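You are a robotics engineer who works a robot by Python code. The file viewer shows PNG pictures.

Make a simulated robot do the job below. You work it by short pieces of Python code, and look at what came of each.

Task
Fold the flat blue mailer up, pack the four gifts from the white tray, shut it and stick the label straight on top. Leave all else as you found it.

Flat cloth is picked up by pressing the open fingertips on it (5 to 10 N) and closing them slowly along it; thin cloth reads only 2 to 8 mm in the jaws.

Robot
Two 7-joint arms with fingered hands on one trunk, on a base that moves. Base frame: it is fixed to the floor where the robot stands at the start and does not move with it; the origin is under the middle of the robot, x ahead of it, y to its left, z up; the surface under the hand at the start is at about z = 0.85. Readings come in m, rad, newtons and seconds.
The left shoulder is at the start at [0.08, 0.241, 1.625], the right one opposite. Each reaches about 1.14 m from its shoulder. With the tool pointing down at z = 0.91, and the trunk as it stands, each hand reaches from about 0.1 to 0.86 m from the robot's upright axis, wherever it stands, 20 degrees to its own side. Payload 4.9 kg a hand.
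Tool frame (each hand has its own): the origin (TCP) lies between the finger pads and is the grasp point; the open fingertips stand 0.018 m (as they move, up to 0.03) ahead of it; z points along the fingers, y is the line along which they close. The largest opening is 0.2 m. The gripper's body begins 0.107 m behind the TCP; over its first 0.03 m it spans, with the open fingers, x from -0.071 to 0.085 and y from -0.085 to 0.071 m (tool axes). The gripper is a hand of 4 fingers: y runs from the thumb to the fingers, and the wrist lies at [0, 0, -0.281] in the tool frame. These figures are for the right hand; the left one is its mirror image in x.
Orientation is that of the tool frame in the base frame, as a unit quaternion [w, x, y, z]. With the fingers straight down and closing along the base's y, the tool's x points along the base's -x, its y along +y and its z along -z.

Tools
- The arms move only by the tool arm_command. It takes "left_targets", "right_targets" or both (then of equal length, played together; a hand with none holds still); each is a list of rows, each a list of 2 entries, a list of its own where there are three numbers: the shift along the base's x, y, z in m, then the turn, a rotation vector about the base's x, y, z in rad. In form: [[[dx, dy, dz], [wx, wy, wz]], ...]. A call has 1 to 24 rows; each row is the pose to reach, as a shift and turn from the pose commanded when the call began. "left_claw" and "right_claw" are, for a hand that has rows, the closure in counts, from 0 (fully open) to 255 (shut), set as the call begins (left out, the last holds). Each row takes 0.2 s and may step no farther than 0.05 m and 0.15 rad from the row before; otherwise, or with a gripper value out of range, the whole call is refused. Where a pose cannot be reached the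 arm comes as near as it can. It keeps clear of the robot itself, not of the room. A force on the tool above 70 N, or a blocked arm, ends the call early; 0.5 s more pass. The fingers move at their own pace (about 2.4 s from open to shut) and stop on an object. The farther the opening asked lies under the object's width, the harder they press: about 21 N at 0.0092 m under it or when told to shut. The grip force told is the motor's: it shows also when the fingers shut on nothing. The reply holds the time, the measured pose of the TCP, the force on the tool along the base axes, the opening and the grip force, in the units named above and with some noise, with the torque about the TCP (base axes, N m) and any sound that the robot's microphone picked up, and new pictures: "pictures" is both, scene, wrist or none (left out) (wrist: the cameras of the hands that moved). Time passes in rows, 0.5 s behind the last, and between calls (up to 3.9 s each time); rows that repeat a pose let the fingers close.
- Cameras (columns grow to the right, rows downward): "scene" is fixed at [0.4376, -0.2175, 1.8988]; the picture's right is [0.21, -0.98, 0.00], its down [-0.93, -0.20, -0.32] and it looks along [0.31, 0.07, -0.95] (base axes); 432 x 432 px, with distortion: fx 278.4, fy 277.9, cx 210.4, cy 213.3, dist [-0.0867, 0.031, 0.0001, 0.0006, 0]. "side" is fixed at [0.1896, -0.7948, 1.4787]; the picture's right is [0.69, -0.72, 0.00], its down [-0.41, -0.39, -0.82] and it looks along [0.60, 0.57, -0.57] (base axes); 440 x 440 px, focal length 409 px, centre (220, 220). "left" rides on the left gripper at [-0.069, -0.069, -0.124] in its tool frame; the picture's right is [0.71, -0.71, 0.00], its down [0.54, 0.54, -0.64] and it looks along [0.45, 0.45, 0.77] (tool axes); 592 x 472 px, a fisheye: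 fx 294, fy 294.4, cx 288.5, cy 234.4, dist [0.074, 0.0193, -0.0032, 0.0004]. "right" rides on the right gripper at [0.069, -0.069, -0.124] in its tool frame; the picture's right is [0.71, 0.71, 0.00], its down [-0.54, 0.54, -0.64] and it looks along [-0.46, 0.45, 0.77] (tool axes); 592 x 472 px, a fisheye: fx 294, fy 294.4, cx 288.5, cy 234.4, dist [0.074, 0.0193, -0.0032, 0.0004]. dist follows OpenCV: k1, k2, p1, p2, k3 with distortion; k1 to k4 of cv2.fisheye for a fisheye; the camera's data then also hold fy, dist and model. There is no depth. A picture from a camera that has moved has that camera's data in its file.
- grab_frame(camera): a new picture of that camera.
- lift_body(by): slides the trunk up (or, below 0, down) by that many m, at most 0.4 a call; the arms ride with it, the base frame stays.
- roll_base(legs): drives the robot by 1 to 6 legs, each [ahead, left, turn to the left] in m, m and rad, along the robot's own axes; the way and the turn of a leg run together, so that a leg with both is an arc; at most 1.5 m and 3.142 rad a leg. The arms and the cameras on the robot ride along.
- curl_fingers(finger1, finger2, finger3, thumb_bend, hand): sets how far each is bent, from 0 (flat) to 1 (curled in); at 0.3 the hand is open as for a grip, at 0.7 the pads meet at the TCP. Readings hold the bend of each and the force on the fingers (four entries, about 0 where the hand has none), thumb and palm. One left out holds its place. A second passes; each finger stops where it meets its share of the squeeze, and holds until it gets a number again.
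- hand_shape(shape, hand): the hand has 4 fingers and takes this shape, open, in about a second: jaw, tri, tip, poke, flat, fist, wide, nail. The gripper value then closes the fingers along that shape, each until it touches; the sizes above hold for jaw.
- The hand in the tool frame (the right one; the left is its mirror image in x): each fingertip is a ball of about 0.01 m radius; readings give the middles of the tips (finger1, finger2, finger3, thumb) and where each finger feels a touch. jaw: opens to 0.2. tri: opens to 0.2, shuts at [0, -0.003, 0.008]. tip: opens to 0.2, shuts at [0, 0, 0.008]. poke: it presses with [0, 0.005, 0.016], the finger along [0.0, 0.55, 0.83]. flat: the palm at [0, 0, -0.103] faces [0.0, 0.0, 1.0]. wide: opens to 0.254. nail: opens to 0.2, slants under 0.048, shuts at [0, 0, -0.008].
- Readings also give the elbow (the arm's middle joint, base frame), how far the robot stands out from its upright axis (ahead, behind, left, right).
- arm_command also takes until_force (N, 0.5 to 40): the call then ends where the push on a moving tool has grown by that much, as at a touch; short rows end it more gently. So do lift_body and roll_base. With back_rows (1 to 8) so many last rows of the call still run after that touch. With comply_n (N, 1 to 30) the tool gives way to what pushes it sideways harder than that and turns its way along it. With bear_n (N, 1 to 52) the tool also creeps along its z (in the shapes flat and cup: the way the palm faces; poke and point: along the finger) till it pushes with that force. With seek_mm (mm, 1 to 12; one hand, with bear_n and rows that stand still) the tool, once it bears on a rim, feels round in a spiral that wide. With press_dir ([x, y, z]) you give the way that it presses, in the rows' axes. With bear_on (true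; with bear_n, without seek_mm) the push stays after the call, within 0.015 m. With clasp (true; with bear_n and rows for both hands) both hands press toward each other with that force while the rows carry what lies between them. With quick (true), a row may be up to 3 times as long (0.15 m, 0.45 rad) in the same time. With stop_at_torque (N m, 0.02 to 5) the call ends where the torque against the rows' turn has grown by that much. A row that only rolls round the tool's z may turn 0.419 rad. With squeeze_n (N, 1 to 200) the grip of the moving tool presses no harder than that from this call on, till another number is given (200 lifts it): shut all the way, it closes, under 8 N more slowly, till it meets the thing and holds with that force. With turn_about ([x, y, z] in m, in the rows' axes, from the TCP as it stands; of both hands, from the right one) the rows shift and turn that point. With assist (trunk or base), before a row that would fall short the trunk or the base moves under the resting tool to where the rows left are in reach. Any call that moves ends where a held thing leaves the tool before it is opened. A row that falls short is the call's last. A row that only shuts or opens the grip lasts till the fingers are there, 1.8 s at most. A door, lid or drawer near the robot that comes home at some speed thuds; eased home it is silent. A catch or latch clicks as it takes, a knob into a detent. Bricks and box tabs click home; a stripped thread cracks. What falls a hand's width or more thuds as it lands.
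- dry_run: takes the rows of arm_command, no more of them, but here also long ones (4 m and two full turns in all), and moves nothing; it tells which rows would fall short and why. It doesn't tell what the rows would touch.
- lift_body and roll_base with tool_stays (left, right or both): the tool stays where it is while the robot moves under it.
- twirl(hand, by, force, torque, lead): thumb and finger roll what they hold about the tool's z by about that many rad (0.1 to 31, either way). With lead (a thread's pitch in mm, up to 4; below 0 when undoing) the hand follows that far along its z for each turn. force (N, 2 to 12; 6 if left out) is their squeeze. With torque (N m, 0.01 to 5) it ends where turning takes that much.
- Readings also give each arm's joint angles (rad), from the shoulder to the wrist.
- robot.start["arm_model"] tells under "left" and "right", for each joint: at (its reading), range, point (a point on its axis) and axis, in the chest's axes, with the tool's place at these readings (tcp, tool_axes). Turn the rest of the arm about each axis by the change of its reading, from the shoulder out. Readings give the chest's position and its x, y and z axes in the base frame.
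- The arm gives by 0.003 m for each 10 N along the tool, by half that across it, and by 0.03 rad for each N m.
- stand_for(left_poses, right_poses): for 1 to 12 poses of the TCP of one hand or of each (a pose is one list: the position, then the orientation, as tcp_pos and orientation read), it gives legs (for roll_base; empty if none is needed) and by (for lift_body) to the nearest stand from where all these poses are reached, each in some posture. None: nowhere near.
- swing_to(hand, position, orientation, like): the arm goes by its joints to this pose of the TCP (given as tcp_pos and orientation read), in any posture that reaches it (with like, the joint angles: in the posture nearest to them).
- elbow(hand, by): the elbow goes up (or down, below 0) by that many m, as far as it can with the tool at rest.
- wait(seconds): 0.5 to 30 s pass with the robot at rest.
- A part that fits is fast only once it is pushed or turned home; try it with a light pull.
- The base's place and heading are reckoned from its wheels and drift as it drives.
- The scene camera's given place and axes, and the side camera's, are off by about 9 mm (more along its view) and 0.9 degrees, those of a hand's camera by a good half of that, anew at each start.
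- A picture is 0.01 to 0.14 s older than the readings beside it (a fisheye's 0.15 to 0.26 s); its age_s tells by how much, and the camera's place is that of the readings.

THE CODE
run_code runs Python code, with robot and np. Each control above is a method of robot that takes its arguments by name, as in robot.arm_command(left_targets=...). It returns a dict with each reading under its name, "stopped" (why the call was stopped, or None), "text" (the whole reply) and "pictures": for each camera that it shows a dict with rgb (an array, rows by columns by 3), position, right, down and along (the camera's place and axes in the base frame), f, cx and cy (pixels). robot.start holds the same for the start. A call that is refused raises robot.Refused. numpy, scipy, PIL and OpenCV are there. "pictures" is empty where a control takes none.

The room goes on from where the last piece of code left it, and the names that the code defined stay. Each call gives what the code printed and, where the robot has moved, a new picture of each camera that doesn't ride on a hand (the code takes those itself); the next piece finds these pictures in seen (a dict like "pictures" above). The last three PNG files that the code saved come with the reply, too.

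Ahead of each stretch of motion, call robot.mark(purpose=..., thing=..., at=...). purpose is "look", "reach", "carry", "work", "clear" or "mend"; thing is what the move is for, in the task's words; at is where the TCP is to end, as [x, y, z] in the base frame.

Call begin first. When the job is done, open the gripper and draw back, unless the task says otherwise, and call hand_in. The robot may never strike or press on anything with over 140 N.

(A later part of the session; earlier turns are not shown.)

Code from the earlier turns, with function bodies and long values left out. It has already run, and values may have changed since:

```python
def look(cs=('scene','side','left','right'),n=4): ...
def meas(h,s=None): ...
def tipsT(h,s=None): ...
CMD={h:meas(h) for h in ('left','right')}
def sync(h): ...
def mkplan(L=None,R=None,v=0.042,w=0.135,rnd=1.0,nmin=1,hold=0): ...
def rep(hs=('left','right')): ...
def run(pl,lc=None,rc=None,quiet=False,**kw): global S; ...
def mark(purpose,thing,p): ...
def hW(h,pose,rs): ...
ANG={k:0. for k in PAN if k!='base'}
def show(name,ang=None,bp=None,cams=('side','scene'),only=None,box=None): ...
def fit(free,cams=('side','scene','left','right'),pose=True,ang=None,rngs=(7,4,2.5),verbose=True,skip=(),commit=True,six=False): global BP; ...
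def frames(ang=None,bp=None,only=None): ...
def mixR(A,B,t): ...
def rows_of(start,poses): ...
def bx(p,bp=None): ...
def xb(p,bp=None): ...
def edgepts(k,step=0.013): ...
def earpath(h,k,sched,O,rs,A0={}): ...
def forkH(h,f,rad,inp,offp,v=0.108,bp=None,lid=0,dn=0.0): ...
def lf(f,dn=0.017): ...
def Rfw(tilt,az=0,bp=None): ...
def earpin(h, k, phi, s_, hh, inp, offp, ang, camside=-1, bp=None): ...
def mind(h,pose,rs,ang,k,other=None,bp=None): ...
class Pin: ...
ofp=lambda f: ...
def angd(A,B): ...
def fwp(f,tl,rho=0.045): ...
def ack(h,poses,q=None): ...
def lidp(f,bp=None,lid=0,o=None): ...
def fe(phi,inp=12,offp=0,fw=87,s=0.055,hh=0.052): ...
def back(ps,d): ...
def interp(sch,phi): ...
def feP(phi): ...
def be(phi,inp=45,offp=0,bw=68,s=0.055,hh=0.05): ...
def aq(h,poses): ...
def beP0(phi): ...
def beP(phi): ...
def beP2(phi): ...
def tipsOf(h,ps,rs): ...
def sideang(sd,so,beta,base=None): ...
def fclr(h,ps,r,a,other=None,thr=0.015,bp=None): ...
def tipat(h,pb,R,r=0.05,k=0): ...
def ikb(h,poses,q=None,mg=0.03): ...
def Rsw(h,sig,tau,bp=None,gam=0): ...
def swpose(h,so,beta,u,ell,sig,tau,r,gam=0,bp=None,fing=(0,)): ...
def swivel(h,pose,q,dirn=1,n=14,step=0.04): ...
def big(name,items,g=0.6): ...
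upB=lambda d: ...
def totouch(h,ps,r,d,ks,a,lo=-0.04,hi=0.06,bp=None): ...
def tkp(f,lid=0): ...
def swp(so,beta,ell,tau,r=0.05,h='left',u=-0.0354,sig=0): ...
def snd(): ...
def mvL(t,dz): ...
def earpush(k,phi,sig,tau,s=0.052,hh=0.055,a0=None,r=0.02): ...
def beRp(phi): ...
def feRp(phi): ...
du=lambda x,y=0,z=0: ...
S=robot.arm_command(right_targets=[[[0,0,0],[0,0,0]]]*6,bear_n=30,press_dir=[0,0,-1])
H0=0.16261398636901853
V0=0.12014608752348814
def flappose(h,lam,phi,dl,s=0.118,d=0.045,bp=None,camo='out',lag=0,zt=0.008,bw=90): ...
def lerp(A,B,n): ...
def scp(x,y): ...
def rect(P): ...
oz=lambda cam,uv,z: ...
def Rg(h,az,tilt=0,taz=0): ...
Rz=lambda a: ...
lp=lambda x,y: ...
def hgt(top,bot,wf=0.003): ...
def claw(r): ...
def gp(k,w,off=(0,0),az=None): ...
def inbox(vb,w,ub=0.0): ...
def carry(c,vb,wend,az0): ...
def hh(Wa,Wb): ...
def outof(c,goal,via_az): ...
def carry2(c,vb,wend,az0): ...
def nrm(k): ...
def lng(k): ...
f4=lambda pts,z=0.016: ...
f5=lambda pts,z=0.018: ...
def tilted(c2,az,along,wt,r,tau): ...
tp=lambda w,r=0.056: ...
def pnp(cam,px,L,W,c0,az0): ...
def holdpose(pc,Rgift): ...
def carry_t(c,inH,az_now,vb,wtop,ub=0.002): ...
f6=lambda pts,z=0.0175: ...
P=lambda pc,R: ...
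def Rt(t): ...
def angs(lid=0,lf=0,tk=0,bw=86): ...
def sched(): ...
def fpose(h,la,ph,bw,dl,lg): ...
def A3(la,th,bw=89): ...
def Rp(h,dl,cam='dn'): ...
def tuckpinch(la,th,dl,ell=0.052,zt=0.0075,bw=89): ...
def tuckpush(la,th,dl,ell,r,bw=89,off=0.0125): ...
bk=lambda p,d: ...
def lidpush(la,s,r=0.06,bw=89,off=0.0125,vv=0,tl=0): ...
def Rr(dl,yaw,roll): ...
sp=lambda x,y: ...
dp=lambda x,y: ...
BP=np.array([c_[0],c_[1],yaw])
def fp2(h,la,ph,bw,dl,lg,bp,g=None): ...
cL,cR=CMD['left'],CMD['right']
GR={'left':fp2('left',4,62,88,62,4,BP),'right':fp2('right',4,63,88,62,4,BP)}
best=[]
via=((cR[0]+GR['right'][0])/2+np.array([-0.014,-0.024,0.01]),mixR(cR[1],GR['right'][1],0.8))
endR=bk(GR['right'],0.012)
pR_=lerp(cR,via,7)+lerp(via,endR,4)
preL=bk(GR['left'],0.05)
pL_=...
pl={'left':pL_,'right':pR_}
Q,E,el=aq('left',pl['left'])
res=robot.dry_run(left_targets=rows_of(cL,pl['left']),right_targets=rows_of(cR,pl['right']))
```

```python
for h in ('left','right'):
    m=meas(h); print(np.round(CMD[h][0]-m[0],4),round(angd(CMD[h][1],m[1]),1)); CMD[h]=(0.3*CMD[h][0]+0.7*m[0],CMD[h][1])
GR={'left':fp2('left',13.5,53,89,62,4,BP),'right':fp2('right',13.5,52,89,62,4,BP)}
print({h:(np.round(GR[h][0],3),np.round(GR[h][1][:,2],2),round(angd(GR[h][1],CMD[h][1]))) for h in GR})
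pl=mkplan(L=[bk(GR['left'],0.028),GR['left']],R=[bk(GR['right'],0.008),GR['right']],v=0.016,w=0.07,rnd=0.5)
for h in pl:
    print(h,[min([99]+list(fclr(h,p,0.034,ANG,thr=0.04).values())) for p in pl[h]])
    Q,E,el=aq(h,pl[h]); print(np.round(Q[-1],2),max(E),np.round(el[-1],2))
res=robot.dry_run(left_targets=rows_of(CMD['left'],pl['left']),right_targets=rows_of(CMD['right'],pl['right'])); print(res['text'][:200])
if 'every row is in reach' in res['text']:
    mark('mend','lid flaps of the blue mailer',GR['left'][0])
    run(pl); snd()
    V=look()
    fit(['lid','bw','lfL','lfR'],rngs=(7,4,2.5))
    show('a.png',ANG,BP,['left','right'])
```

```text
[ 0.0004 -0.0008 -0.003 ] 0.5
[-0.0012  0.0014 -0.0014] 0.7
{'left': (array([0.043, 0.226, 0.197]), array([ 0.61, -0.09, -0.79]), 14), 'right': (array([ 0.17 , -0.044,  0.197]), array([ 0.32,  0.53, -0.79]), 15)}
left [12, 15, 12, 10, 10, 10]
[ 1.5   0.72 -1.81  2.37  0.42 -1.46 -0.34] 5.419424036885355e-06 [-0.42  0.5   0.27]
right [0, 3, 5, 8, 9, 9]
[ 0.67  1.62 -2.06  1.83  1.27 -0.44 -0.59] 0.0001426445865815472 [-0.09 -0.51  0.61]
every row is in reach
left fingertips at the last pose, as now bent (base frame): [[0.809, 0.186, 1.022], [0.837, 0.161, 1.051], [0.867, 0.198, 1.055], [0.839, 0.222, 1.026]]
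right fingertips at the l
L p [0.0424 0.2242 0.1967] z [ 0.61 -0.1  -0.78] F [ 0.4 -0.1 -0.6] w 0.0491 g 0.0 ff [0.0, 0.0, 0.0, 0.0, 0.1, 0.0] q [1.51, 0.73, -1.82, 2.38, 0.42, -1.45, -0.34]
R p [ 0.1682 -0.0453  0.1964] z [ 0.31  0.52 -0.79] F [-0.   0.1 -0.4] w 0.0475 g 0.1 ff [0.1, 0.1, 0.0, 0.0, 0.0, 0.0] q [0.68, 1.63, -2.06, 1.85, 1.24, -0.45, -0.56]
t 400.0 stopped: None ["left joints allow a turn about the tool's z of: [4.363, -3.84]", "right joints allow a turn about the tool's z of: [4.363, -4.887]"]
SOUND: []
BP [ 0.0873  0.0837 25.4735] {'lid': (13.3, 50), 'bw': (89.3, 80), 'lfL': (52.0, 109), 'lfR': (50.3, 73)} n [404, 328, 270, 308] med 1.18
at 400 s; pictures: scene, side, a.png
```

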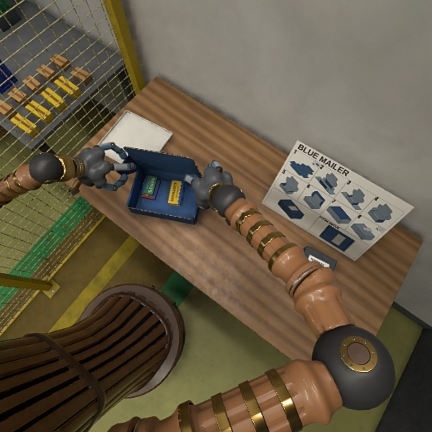

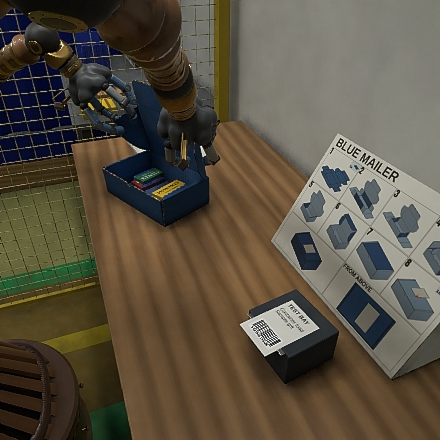

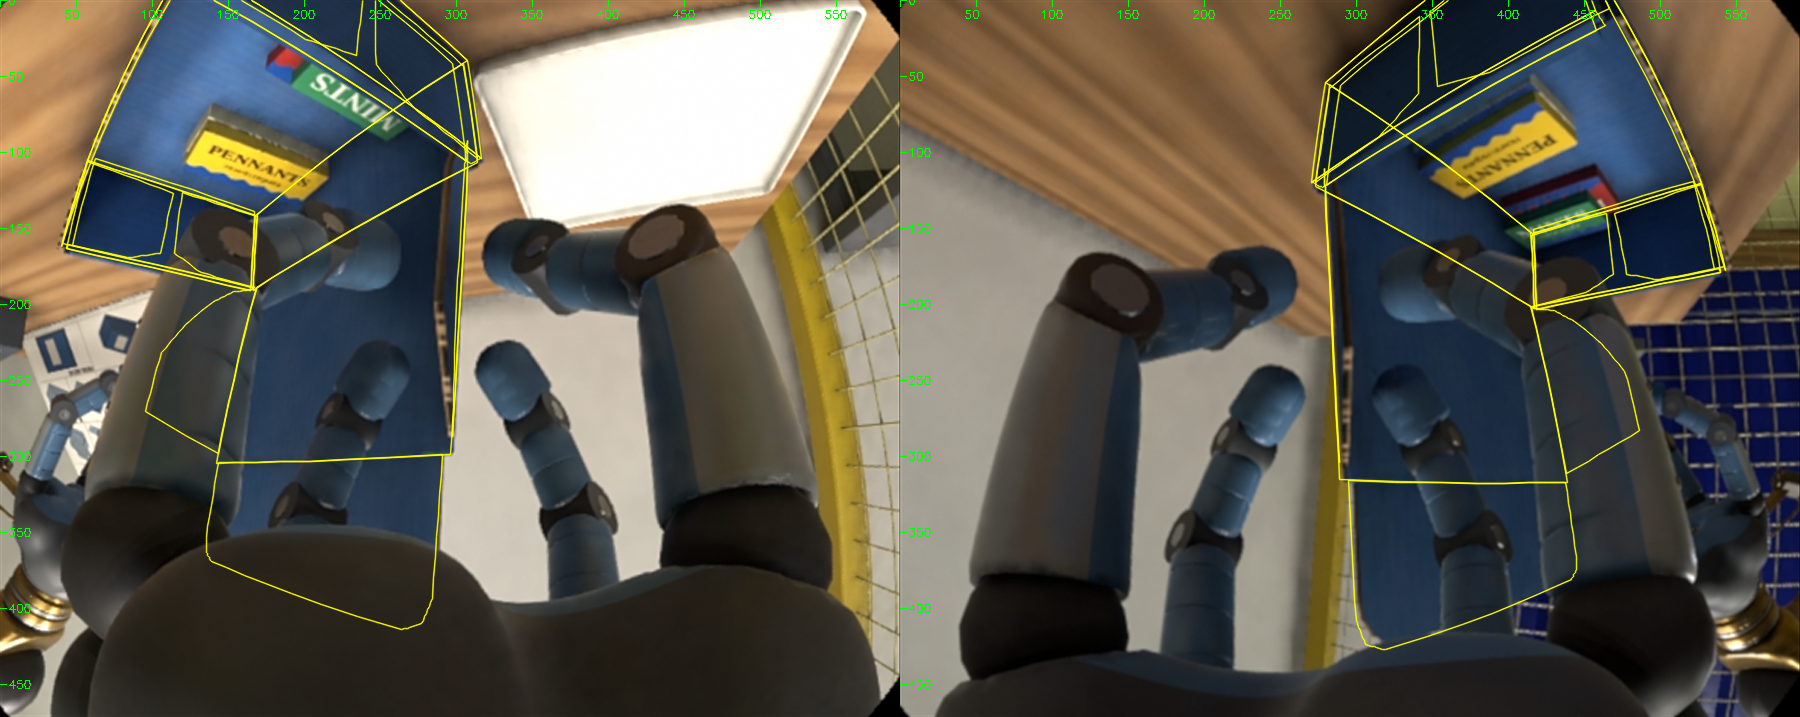

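```python
cL,cR=CMD['left'],CMD['right']
mark('mend','lid flaps of the blue mailer',cL[0])
run({'left':[cL]*4,'right':[cR]*4},lc=255,rc=255,squeeze_n=16); snd()
V=look()
fit(['lid','bw','lfL','lfR'],rngs=(4,2.5))
F=frames(ANG,BP); GP={}
for h,k,sg in (('left','lfL',1),('right','lfR',-1)):
    t=np.mean(tipsT(h),0); m=meas(h); loc=F[k][0].T@(t-F[k][1])
    GP[h]=dict(d=sg*loc[1]-V0,s=loc[0]-H0,zt=float((m[1].T@(t-m[0]))[2])); print(h,np.round(loc,4),GP[h])
TG=np.array([0.10,-0.02,0.0]); B0=BP.copy()
N=14; SC2=[]
for i in range(1,N+1):
    t=i/N; ts=0.5-0.5*np.cos(np.pi*t); ty=0.5-0.5*np.cos(np.pi*np.clip((t-0.08)/0.92,0,1))
    bp=np.array([B0[0]+(TG[0]-B0[0])*ty,B0[1]+(TG[1]-B0[1])*ts,B0[2]*(1-ty)])
    ph=np.interp(t,[0,0.1,1],[52,53,102])
    SC2.append((np.interp(t,[0,0.3,1],[13,4,3]),ph,88.5,62,np.interp(ph,[52,102],[4,16]),bp))
SC3=[(la,np.interp(la,[0,30,44,52],[102,102,94,91]),np.interp(la,[3,15],[88.5,90]),62+0.2*(la-3),np.interp(la,[0,30,52],[16,18,15]),TG) for la in np.linspace(3,52,9)[1:]]
FP={h:[fp2(h,*s,GP[h]) for s in SC2+SC3] for h in GP}
for h in FP:
    print(h,np.round(fp2(h,ANG['lid'],52,ANG['bw'],62,4,BP,GP[h])[0]-meas(h)[0],4))
    Q,E,el=aq(h,FP[h]); print(np.round(Q[[0,6,13,17,21]],2),max(E),np.round(el[:,1].max(),2))
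    for i in (13,19,20,21):
        s=(SC2+SC3)[i]; print(round(s[0]),{a:b for a,b in fclr(h,FP[h][i],0.013,angs(s[0],s[1],0,s[2]),thr=0.02,bp=s[5]).items() if ':lf' not in a})
res=robot.dry_run(left_targets=rows_of(CMD['left'],FP['left']),right_targets=rows_of(CMD['right'],FP['right'])); print(res['text'][:300])
print(max(angd(a[1],b[1]) for h in FP for a,b in zip([CMD[h]]+FP[h],FP[h])))
```

```text
L p [0.0428 0.2242 0.1962] z [ 0.61 -0.09 -0.79] F [-0.7  0.5  0.2] w 0.0085 g 16.2 ff [14.0, 15.4, 14.8, 0.0, 14.4, 0.1] q [1.51, 0.73, -1.82, 2.38, 0.42, -1.45, -0.34]
R p [ 0.1681 -0.0449  0.196 ] z [ 0.32  0.52 -0.79] F [ 0.5  1.  -0.6] w 0.008 g 16.0 ff [16.4, 16.1, 14.9, 0.0, 13.5, 0.0] q [0.68, 1.63, -2.06, 1.85, 1.24, -0.45, -0.56]
t 403.6 stopped: None ["left joints allow a turn about the tool's z of: [4.363, -3.84]", "right joints allow a turn about the tool's z of: [4.363, -4.887]"]
SOUND: []
BP [ 0.0862  0.0819 25.7559] {'lid': (14.0, 77), 'bw': (89.1, 84), 'lfL': (51.5, 109), 'lfR': (50.4, 72)} n [410, 329, 309, 354] med 1.11
left [2.810e-01 1.602e-01 1.000e-04] {'d': np.float64(0.04004448367934481), 's': np.float64(0.11840638337745302), 'zt': 0.006800000000000031}
right [ 0.2809 -0.1649  0.0012] {'d': np.float64(0.04476989872877844), 's': np.float64(0.1183356270081789), 'zt': 0.007550000000000003}
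left [-0.0005 -0.0001 -0.0004]
[[ 1.44  0.72 -1.73  2.34  0.49 -1.5  -0.34]
 [ 1.14  0.67 -1.48  2.19  0.57 -1.6  -0.13]
 [ 0.87  0.65 -1.35  2.08  0.47 -1.58  0.12]
 [ 1.52  0.5  -2.02  2.25  0.06 -1.11  0.06]
 [ 1.83  0.6  -2.45  2.14 -0.46 -0.61  0.21]] 0.00019075349913507886 0.5
3 {'f2:lid': 16, 'f2:tk': 14, 'f3:lid': 18}
40 {'f2:lid': 13, 'f2:tk': 8, 'f3:lid': 18}
46 {'f2:lid': 13, 'f2:tk': 7, 'f3:lid': 18}
52 {'f1:fw': 15, 'f2:lid': 13, 'f2:tk': 6, 'f3:lid': 18, 'th:feL': 20, 'th:soL': 16, 'th:ssL': 16, 'th:siL': 19}
right [-0.0001 -0.0007 -0.0005]
[[ 0.63  1.66 -2.07  1.79  1.46 -0.45 -0.71]
 [ 0.7   1.69 -2.06  1.92  1.15 -0.59  0.12]
 [ 0.82  1.48 -1.93  2.11  0.74 -1.06  0.93]
 [ 0.97  1.25 -2.18  2.27 -0.06 -1.16  1.11]
 [ 1.04  1.12 -2.45  2.15 -0.69 -1.17  1.15]] 0.00013891422594667 -0.49
3 {'f2:tk': 19}
40 {'f2:lid': 19, 'f2:tk': 13}
46 {'f2:lid': 18, 'f2:tk': 12}
52 {'f1:fw': 12, 'f1:ssR': 19, 'f1:siR': 19, 'f2:lid': 18, 'f2:tk': 11, 'th:feR': 16, 'th:soR': 13, 'th:ssR': 13, 'th:siR': 15}
every row is in reach
left fingertips at the last pose, as now bent (base frame): [[0.793, 0.065, 0.965], [0.798, 0.064, 0.979], [0.807, 0.077, 0.978], [0.803, 0.079, 0.963]]
right fingertips at the last pose, as now bent (base frame): [[0.698, -0.136, 0.963], [0.702, -0.138, 0.977], [0.698, -0.154,
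6.623224759470345
at 404 s; pictures: scene, side
```

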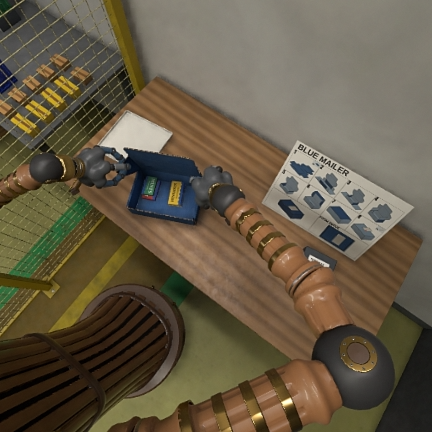

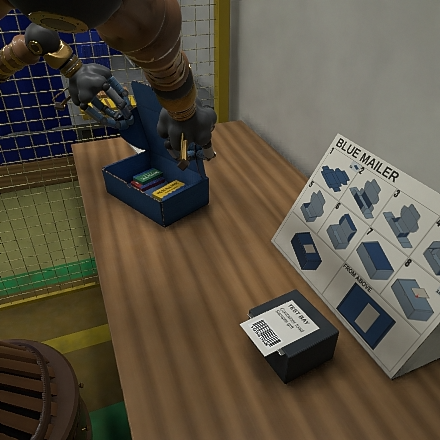

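```python
mark('mend','blue mailer',FP['left'][13][0])
run({h:FP[h][:14] for h in FP}); snd()
V=look()
BP=TG.copy(); ANG.update(angs(3,102,0,88.5))
fit(['lid','bw','lfL','lfR'],rngs=(7,4,2.5))
print(np.round(S['left_moment'],2),np.round(S['right_moment'],2))
for h in ('left','right'): print(np.round(xb(np.mean(tipsT(h),0)),4),np.round(CMD[h][0]-meas(h)[0],4))
show('a.png',ANG,BP,['left','right'])
show('b.png',ANG,BP,['scene','side'],box={'side': (40, 80, 320, 380), 'scene': (90, 100, 310, 320)})
```

```text
L p [0.1394 0.0924 0.2047] z [ 0.52 -0.17 -0.83] F [-0.1  3.7 -1.4] w 0.0084 g 16.4 ff [15.6, 18.5, 19.2, 0.0, 18.8, 0.0] q [0.88, 0.64, -1.35, 2.1, 0.46, -1.6, 0.12]
R p [ 0.133  -0.136   0.2055] z [ 0.51  0.17 -0.84] F [ 0.3 -4.8 -1. ] w 0.0077 g 15.8 ff [18.0, 18.9, 21.1, 0.1, 16.4, 0.0] q [0.82, 1.5, -1.93, 2.13, 0.74, -1.08, 0.95]
t 406.8 stopped: None ["left joints allow a turn about the tool's z of: [4.712, -3.316]", "right joints allow a turn about the tool's z of: [3.142, -4.887]"]
SOUND: []
BP [ 0.1023 -0.0235 -0.306 ] {'lid': (5.8, 58), 'bw': (87.2, 68), 'lfL': (102.8, 82), 'lfR': (101.7, 89)} n [361, 214, 212, 211] med 0.86
[ 0.21 -0.03  0.11] [-0.21  0.09 -0.13]
[0.04   0.1143 0.1988] [-0.0012  0.0006  0.0005]
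[ 0.0344 -0.111   0.1985] [0.0002 0.0038 0.0002]
at 407 s; pictures: scene, side, a.png, b.png
```

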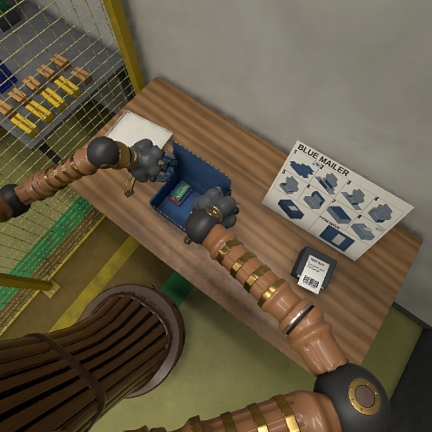

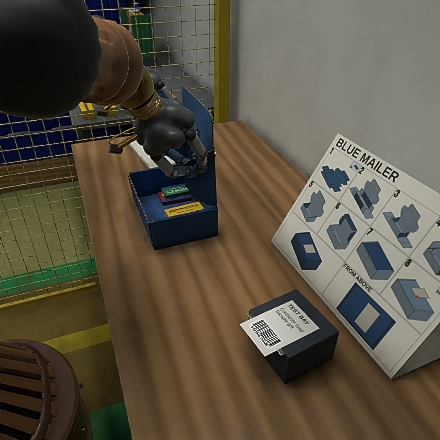

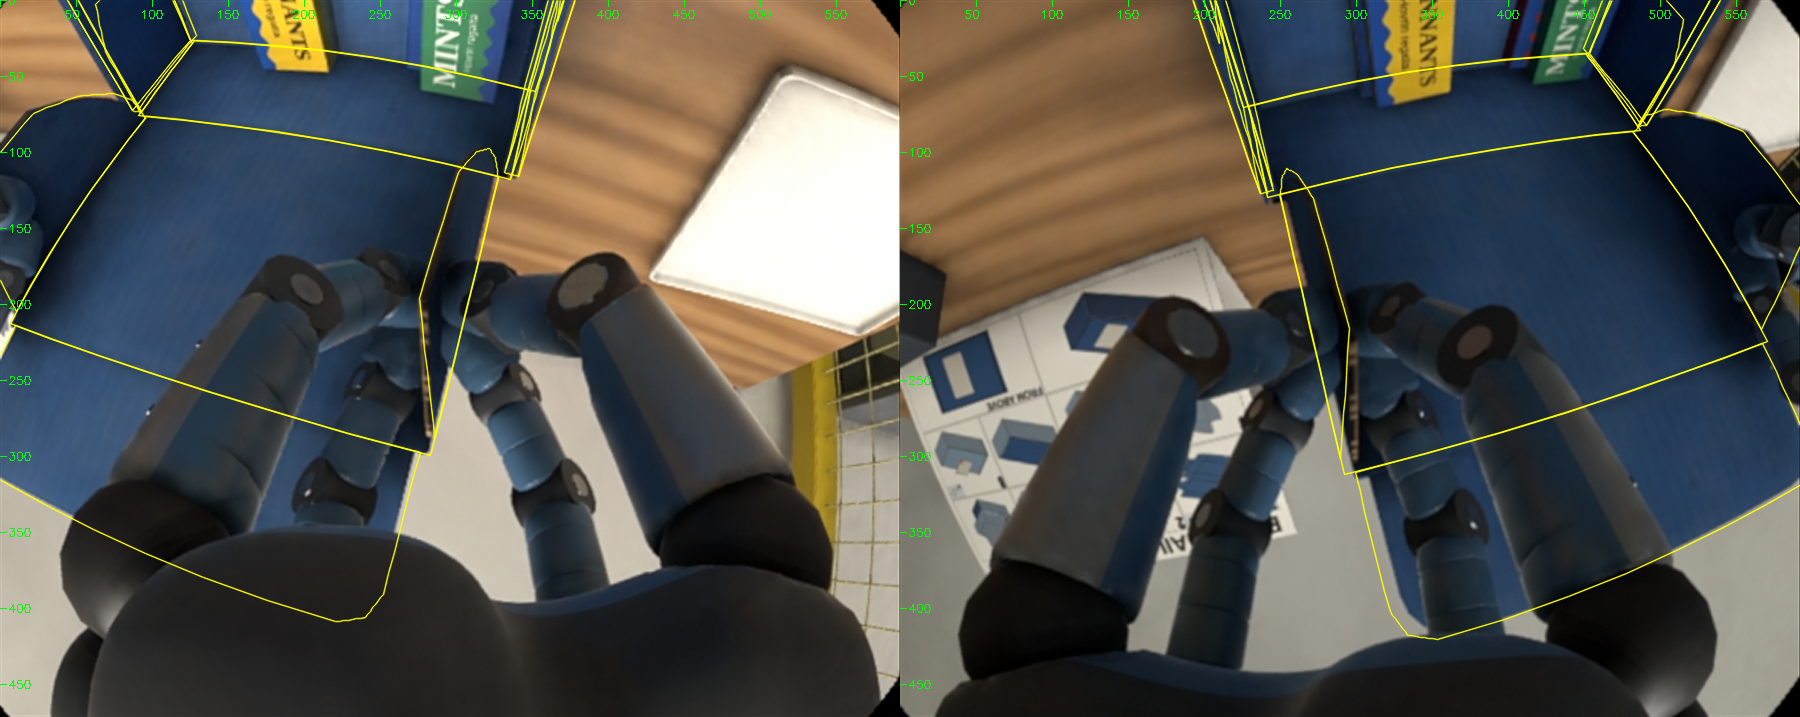

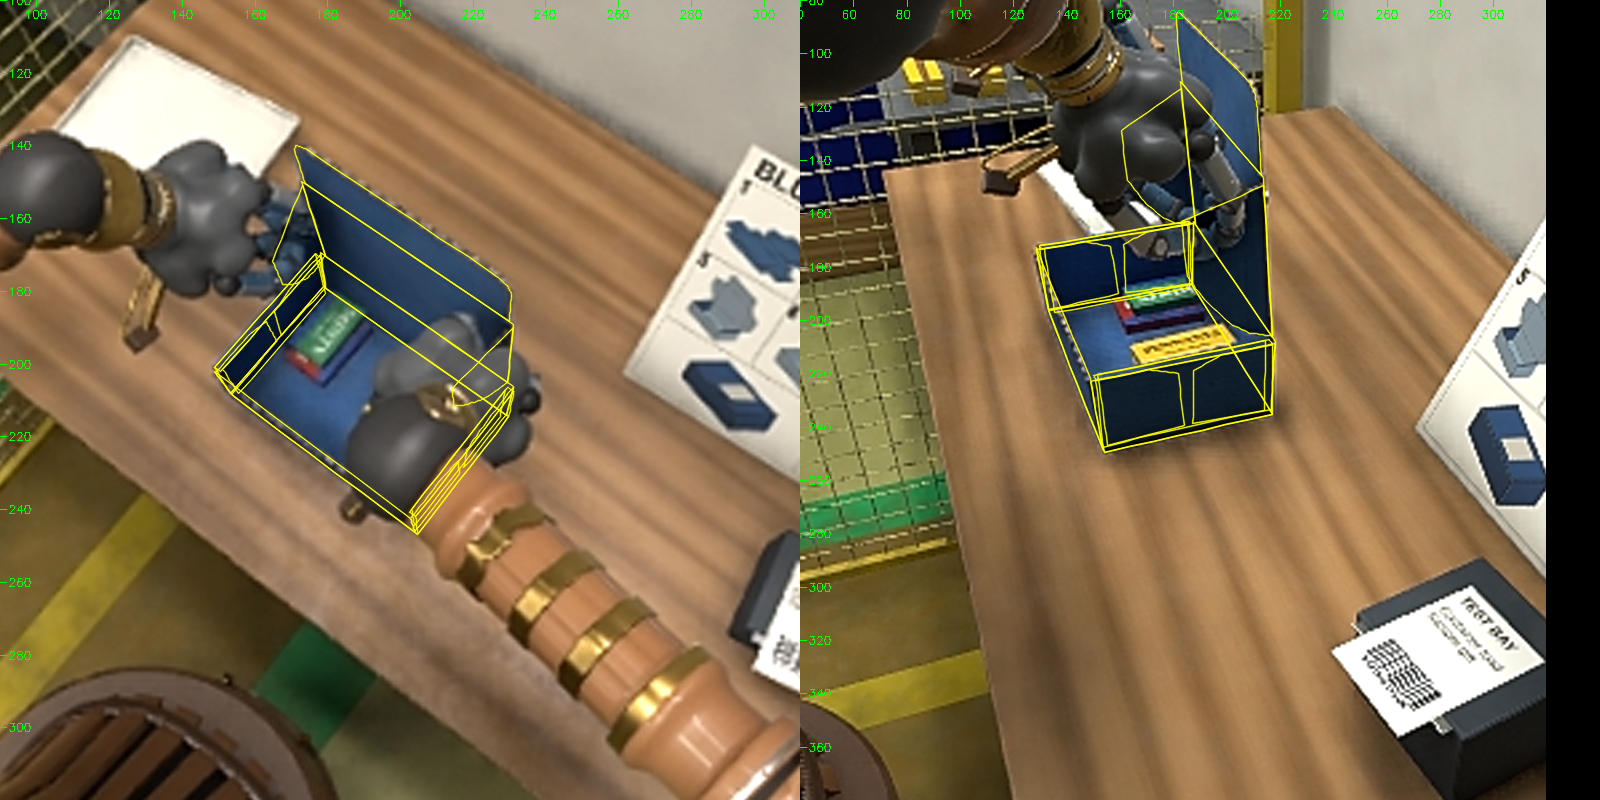

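```python
print([np.round(xb(oz(V['left'],p,z)),3).tolist() for p,z in [((278,59),0.03),((318,66),0.03),((325,66),0.03),((172,43),0.027),((216,48),0.027)]])
print([np.round(xb(oz(V['scene'],(90+x/3.636-0.5,100+y/3.636-0.5),z)),3).tolist() for (x,y),z in [((284,358),0.018),((322,386),0.018),((333,292),0.03)]])
SC3=[(la,np.interp(la,[0,30,44,52],[102,102,94,90.5]),np.interp(la,[3,15],[88.5,89.5]),62+0.13*(la-3),np.interp(la,[0,30,52],[16,18,14]),TG) for la in np.linspace(3,52,9)[1:]]
F3={h:[fp2(h,*s,GP[h]) for s in SC3] for h in GP}
for h in F3:
    s=SC3[-1]; print({a:b for a,b in fclr(h,F3[h][-1],0.013,angs(s[0],s[1],0,s[2]),thr=0.02,bp=s[5]).items() if ':lf' not in a})
mark('work','lid of the blue mailer',F3['left'][-1][0])
run(F3,until_force=14); snd()
V=look()
ANG.update(angs(52,90,0,89.5))
fit(['lid'],rngs=(7,4,2.5))
print(np.round(S['left_moment'],2),np.round(S['right_moment'],2))
for h in ('left','right'): print(np.round(xb(np.mean(tipsT(h),0)),4),np.round(CMD[h][0]-meas(h)[0],4))
show('a.png',ANG,BP,['left','right'])
show('b.png',ANG,BP,['scene','side'],box={'side': (40, 80, 320, 380), 'scene': (90, 100, 310, 320)})
```

```text
[[0.079, 0.061, 0.03], [0.077, 0.1, 0.03], [0.075, 0.107, 0.03], [0.081, -0.054, 0.027], [0.081, -0.004, 0.027]]
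[[-0.016, 0.106, 0.018], [-0.017, 0.052, 0.018], [0.075, 0.109, 0.03]]
{'f1:fw': 13, 'f2:lid': 16, 'f2:tk': 11, 'f3:lid': 18, 'th:soL': 17, 'th:ssL': 17, 'th:siL': 20}
{'f1:fw': 10, 'f1:ssR': 19, 'f1:siR': 19, 'f2:tk': 16, 'th:feR': 17, 'th:soR': 14, 'th:ssR': 14, 'th:siR': 16}
L p [0.0596 0.1006 0.1304] z [ 0.93 -0.24 -0.27] F [-0.4  0.8  5.2] w 0.0074 g 16.3 ff [16.1, 22.2, 21.9, 0.0, 15.6, 0.0] q [1.67, 0.69, -2.44, 2.13, -0.71, -0.68, 0.52]
R p [ 0.0539 -0.1443  0.1251] z [ 0.93  0.23 -0.28] F [-0.2 -2.9  0.5] w 0.0077 g 16.3 ff [19.4, 20.9, 23.3, 0.0, 14.8, 0.0] q [1.02, 1.11, -2.48, 2.14, -0.76, -1.24, 1.17]
t 412.0 stopped: None ["left joints allow a turn about the tool's z of: [4.363, -2.618]", "right joints allow a turn about the tool's z of: [2.618, -4.363]"]
SOUND: []
BP [ 0.0985 -0.0226 -0.2361] {'lid': (50.8, 60)} n [276, 257, 121, 122] med 0.76
[-0.12 -0.18  0.25] [-0.09 -0.24 -0.3 ]
[-0.0328  0.1209  0.1287] [-0.0009  0.0008 -0.0039]
[-0.0368 -0.1204  0.1223] [ 0.0011  0.0027 -0.0021]
at 412 s; pictures: scene, side, a.png, b.png
```

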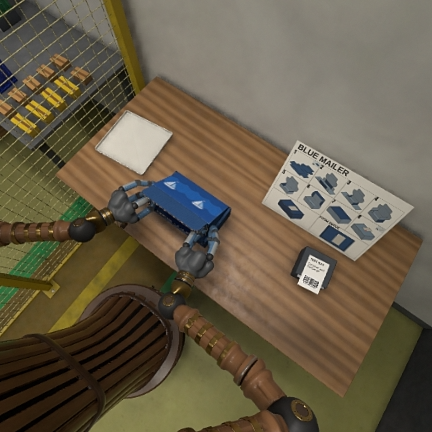

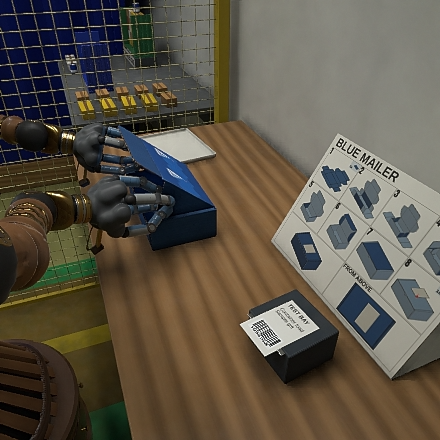

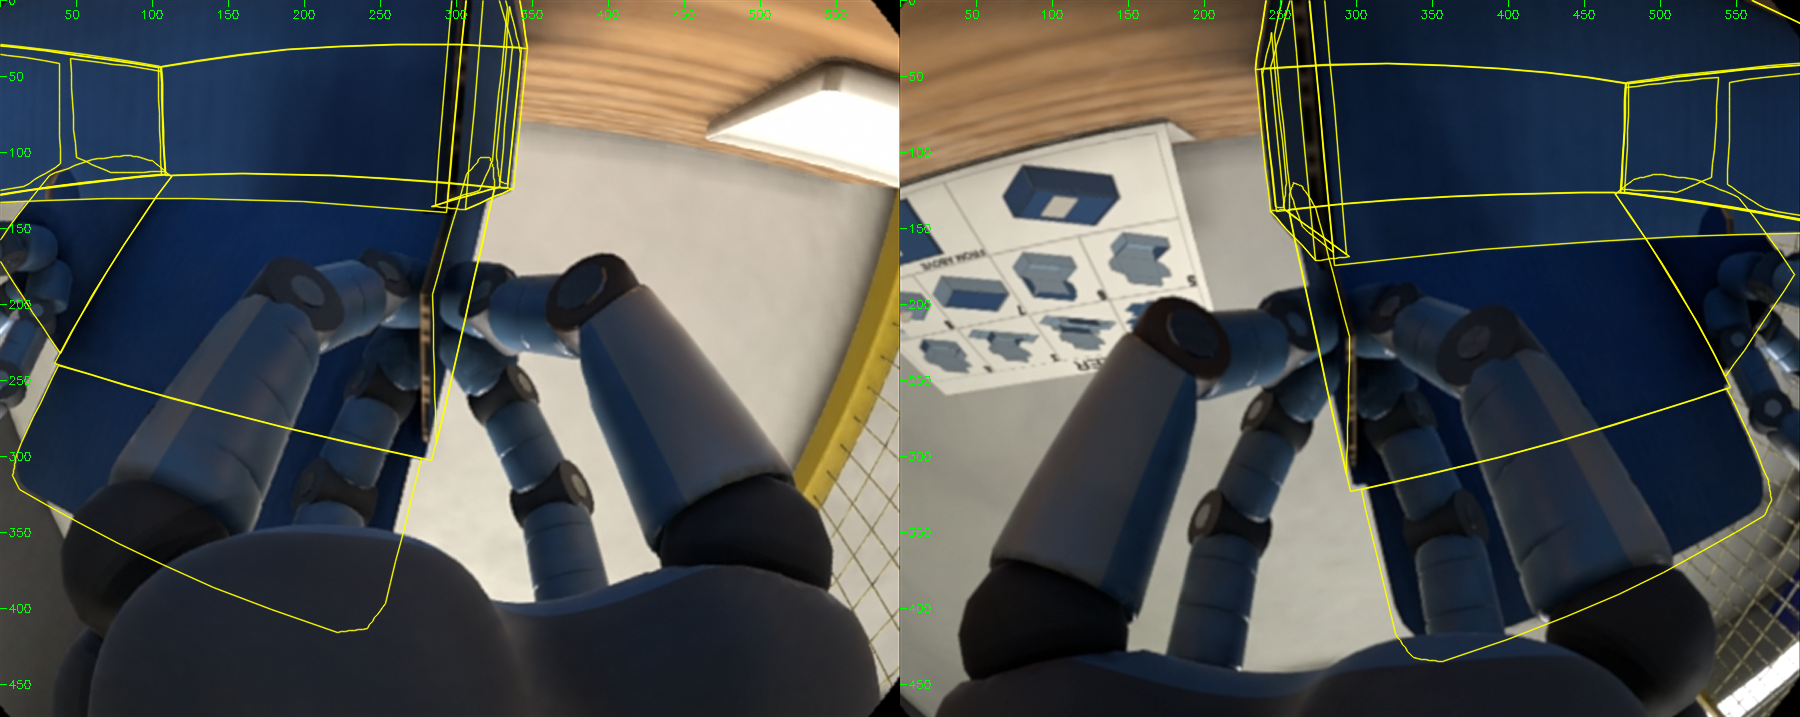

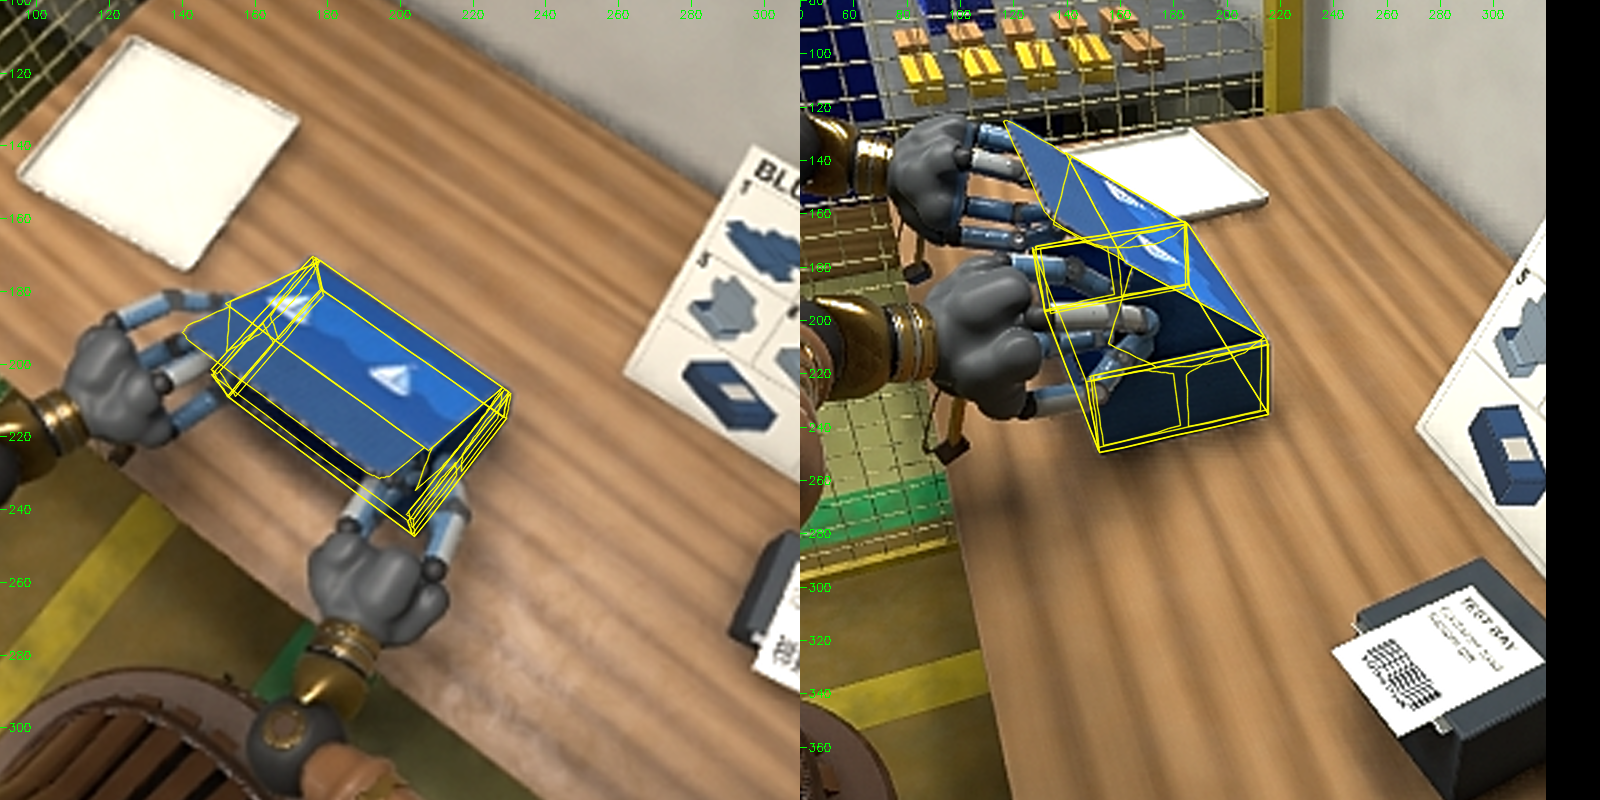

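```python
s=SC3[-1]
rowsL=[fp2('left',s[0],90,s[2],s[3],lg,TG,GP['left']) for lg in (9,4,0)]
print(fclr('left',rowsL[-1],0.013,angs(51,90,0,89.5),thr=0.02), hh(hW('left',rowsL[-1],[0.013]*4),hW('right',CMD['right'],[0.034]*4)))
mark('work','lid of the blue mailer',rowsL[-1][0])
run({'left':rowsL})
print(np.round(S['left_moment'],2),np.round(S['right_moment'],2))
cR=CMD['right']; oR=(cR[0]+du(0,-0.005,0.002),cR[1])
rowsR=[oR,oR,bk(oR,0.018),bk(oR,0.04),bk(oR,0.055)]
mark('clear','lid flap of the blue mailer',rowsR[-1][0])
run({'right':rowsR},rc=claw(0.034)); snd(); rep(('left',))
print(np.round(S['left_moment'],2))
V=look()
fit(['lid'],rngs=(7,4,2.5))
show('b.png',ANG,BP,['scene','side'],box={'side': (40, 80, 320, 380), 'scene': (90, 100, 310, 320)})
```

```text
{'f1:fw': 8, 'f1:lfL': -7, 'f2:lid': 15, 'f2:tk': 11, 'f2:lfL': -7, 'f3:lfL': -2, 'th:lfL': -2, 'th:soL': 18, 'th:ssL': 18} 0.137
L p [0.0588 0.0982 0.1297] z [ 0.96 -0.01 -0.28] F [-0.1  0.9  4.5] w 0.008 g 15.4 ff [16.6, 22.3, 19.1, 0.0, 16.8, 0.0] q [1.52, 0.62, -2.44, 2.12, -0.83, -1.05, 0.56]
t 413.1 stopped: None ["left joints allow a turn about the tool's z of: [4.363, -1.047]"]
[-0.05 -0.11 -0.06] [-0.09 -0.19 -0.26]
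R p [ 0.003  -0.1625  0.1407] z [ 0.93  0.24 -0.29] F [ 0.6 -0.4 -0.2] w 0.0485 g 0.0 ff [0.1, 0.0, 0.0, 0.0, 0.0, 0.0] q [1.2, 1.08, -2.56, 2.26, -0.84, -1.2, 1.06]
t 415.4 stopped: None ["right joints allow a turn about the tool's z of: [2.269, -4.014]"]
SOUND: []
L p [0.0587 0.0977 0.1296] z [ 0.96 -0.01 -0.28] F [-2.1 -0.3  4.2] w 0.0082 g 15.7 ff [16.3, 24.2, 19.1, 0.0, 17.0, 0.1] q [1.52, 0.62, -2.44, 2.12, -0.83, -1.05, 0.56]
t 415.4 stopped: None ["right joints allow a turn about the tool's z of: [2.269, -4.014]"]
[-0.01 -0.08 -0.06]
BP [ 0.0982 -0.023  -0.1198] {'lid': (51.3, 60)} n [297, 282, 70, 177] med 0.78
at 415 s; pictures: scene, side, b.png
```

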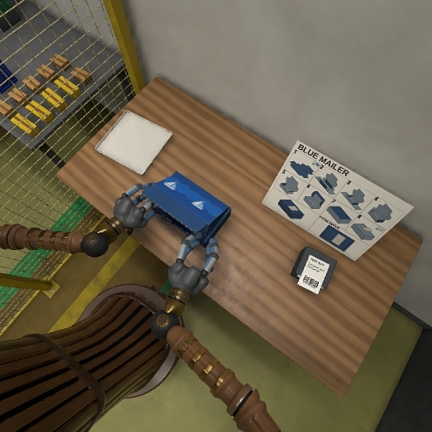

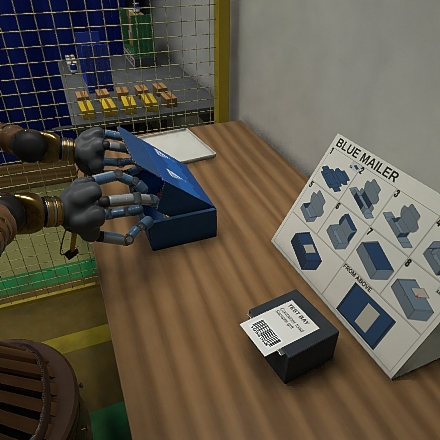

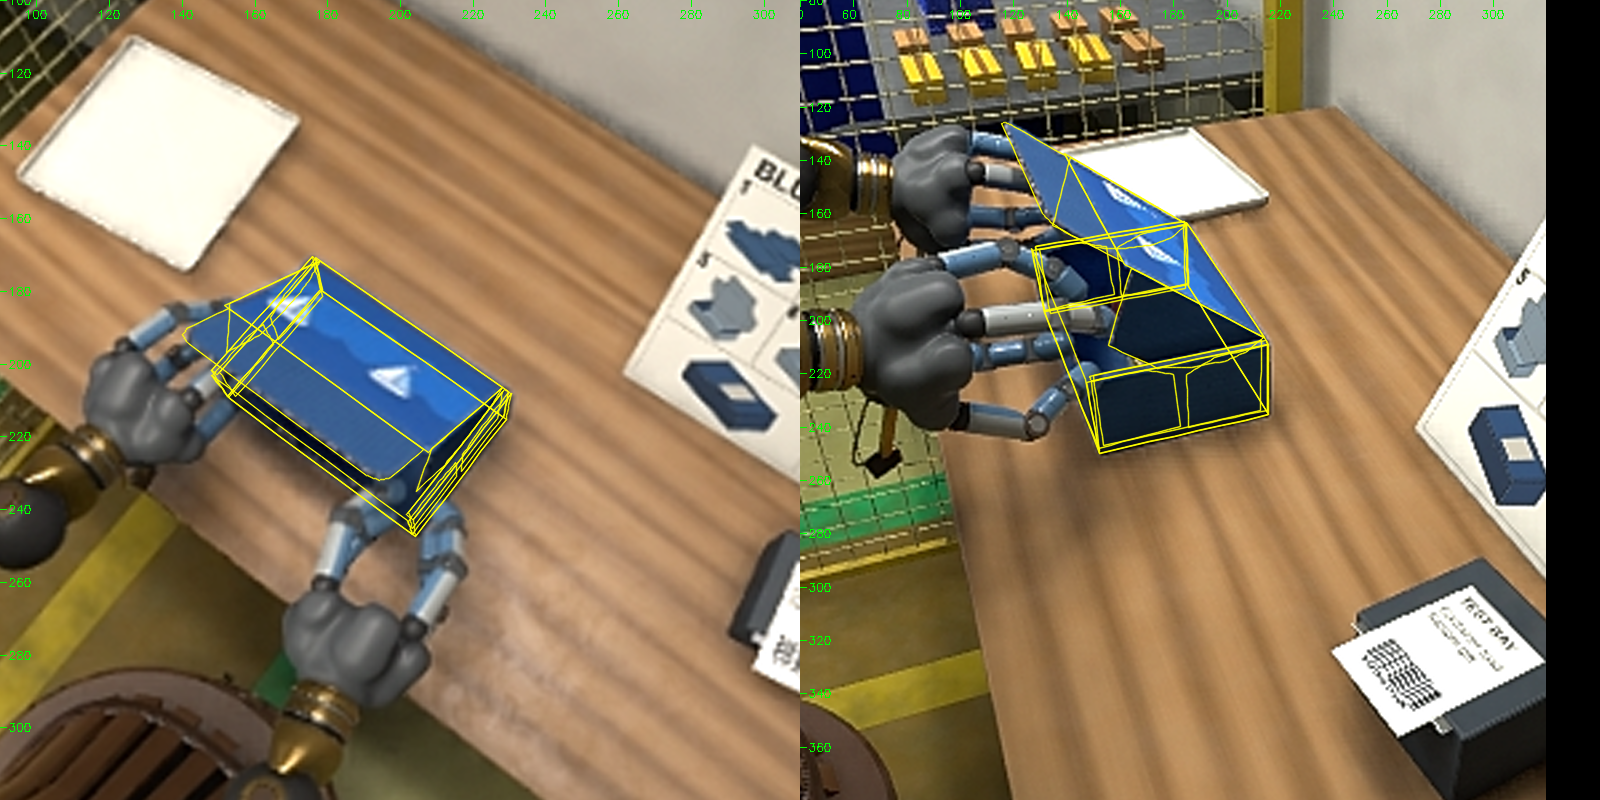

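```python
BP=np.array([0.0985,-0.0225,-0.15]); LA=51.2
cR=CMD['right']
tgtR=lidpush(LA,0.085,r=0.065,bw=89.5)
nl=-frames(A3(LA,0,89.5),BP)['lid'][0][:,2]; print(np.round(nl,2))
preR=(tgtR[0]+0.016*nl,tgtR[1])
wR=[(bx([-0.088,-0.215,0.175]),Rr(26,8,0)),(bx([0.06,-0.225,0.19]),Rr(51,2,-10)),(bx([0.12,-0.125,0.195]),Rr(78,-3,-45)),(preR[0]+du(0.012,-0.01,0.018),preR[1]),preR]
pl=mkplan(R=wR,v=0.045,w=0.14,rnd=0.7)
print(len(pl['right']),[min([99]+list(fclr('right',p,0.065,A3(LA,0),thr=0.04).values())) for p in pl['right']])
print([fclr('right',p,0.065,A3(LA,0),thr=0.015) for p in pl['right'][:4]])
Wl=hW('left',meas('left'),[0.013]*4); print([hh(Wl,hW('right',p,[0.065]*4)) for p in pl['right']])
Q,E,el=aq('right',pl['right']); print(np.round(Q[::4],2),np.round(Q[-1],2),max(E))
res=robot.dry_run(right_targets=rows_of(cR,pl['right'])); print(res['text'][:200])
```

```text
[ 0.63 -0.    0.77]
18 [4, 30, 99, 99, 99, 99, 37, 34, 31, 32, 37, 39, 37, 35, 34, 34, 33, 14]
[{'f2:tk': 4}, {}, {}, {}]
[0.171, 0.197, 0.211, 0.225, 0.232, 0.233, 0.227, 0.221, 0.215, 0.211, 0.205, 0.19, 0.17, 0.151, 0.132, 0.114, 0.097, 0.07]
[[ 1.23  1.16 -2.51  2.33 -0.67 -1.2   1.02]
 [ 0.95  1.54 -2.12  2.18  0.39 -1.06  0.77]
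 [ 0.62  1.79 -2.15  1.84  1.18 -0.82  0.11]
 [ 0.41  1.74 -2.11  1.54  1.64 -0.97 -0.67]
 [ 0.28  1.66 -2.04  1.38  1.76 -1.12 -1.24]] [ 0.24  1.64 -2.05  1.37  1.75 -1.12 -1.27] 0.00019668144669532882
every row is in reach
right fingertips at the last pose, as now bent (base frame): [[0.822, -0.099, 1.008], [0.842, -0.055, 1.007], [0.885, -0.076, 1.008], [0.866, -0.119, 1.008]]
at 415 s; pictures: scene, side
```

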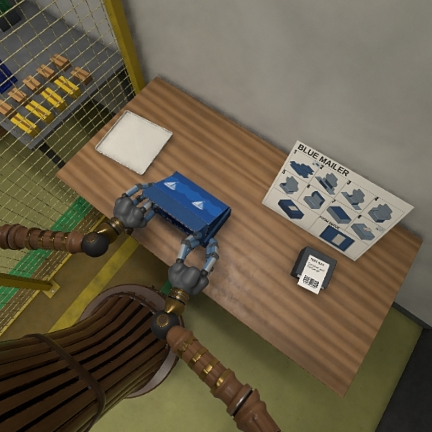

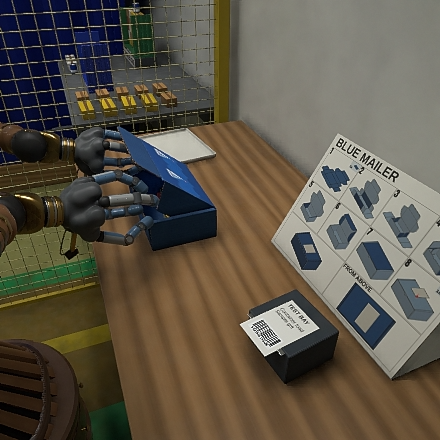

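```python
wR=[(bx([-0.098,-0.205,0.145]),Rr(21,12,0)),(bx([-0.04,-0.235,0.175]),Rr(34,7,-3)),(bx([0.06,-0.225,0.19]),Rr(51,2,-10)),(bx([0.12,-0.125,0.195]),Rr(78,-3,-45)),(preR[0]+du(0.012,-0.01,0.018),preR[1]),preR]
pl=mkplan(R=wR,v=0.045,w=0.14,rnd=0.7)
cs=[min([99]+list(fclr('right',p,min(0.065,0.034+0.042*(0.2*i+0.45)),A3(LA,0),thr=0.04).values())) for i,p in enumerate(pl['right'])]; print(cs)
res=robot.dry_run(right_targets=rows_of(cR,pl['right'])); print(res['text'][:60])
if min(cs)>=12 and 'every row is in reach' in res['text']:
    mark('reach','lid of the blue mailer',tgtR[0])
    run(pl,rc=claw(0.065))
    pl=mkplan(R=[(tgtR[0]-0.008*nl,tgtR[1])],v=0.004)
    run(pl,until_force=2.5); rep(('left',))
    print(np.round([xb(t) for t in tipsT('right')],4), np.round(xb(tgtR[0]),4), np.round(xb(meas('right')[0]),4))
    V=look()
    show('a.png',ANG,BP,['right','side'],box={'side': (40, 80, 320, 380)})
```

```text
[24, 37, 99, 99, 99, 99, 38, 35, 31, 32, 37, 39, 37, 35, 34, 34, 33, 14]
every row is in reach
right fingertips at the last pose, as 
R p [ 0.1807 -0.0234  0.167 ] z [ 0.   -0.01 -1.  ] F [0.5 0.6 0.5] w 0.1093 g 0.0 ff [0.1, 0.1, 0.0, 0.1, 0.0, 0.0] q [0.25, 1.66, -2.07, 1.4, 1.75, -1.1, -1.24]
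t 420.3 stopped: None ["right joints allow a turn about the tool's z of: [4.363, -1.745]"]
R p [ 0.1689 -0.0224  0.1533] z [-0.   -0.01 -1.  ] F [ 0.2 -0.2  0.9] w 0.1093 g 0.0 ff [0.5, 0.5, 0.1, 0.0, 0.0, 0.0] q [0.25, 1.65, -2.07, 1.43, 1.72, -1.09, -1.21]
t 421.9 stopped: stopped in row 6 (right hand): the force on the tool changed by as much as was asked; the commanded pose now lies on the row's line, as far along as the tool got ["right joints allow a turn about the tool's z of: [4.363, -1.745]", "stopped in row 6 (right hand): the force on the tool changed by as much as was asked; the commanded pose now lies on the row's line, as far along as the tool got"]
L p [0.0591 0.0999 0.1285] z [ 0.96 -0.01 -0.28] F [-1.7 -0.   1.3] w 0.0081 g 16.3 ff [16.4, 25.2, 19.4, 0.1, 18.9, 0.0] q [1.52, 0.62, -2.44, 2.12, -0.83, -1.05, 0.56]
t 421.9 stopped: stopped in row 6 (right hand): the force on the tool changed by as much as was asked; the commanded pose now lies on the row's line, as far along as the tool got ["right joints allow a turn about the tool's z of: [4.363, -1.745]", "stopped in row 6 (right hand): the force on the tool changed by as much as was asked; the commanded pose now lies on the row's line, as far along as the tool got"]
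[[ 0.0249 -0.0455  0.1459]
 [ 0.0254  0.0458  0.1446]
 [ 0.1154  0.0452  0.1453]
 [ 0.1163 -0.0464  0.1454]] [0.0707 0.     0.1538] [0.0704 0.0003 0.1533]
at 422 s; pictures: scene, side, a.png
```

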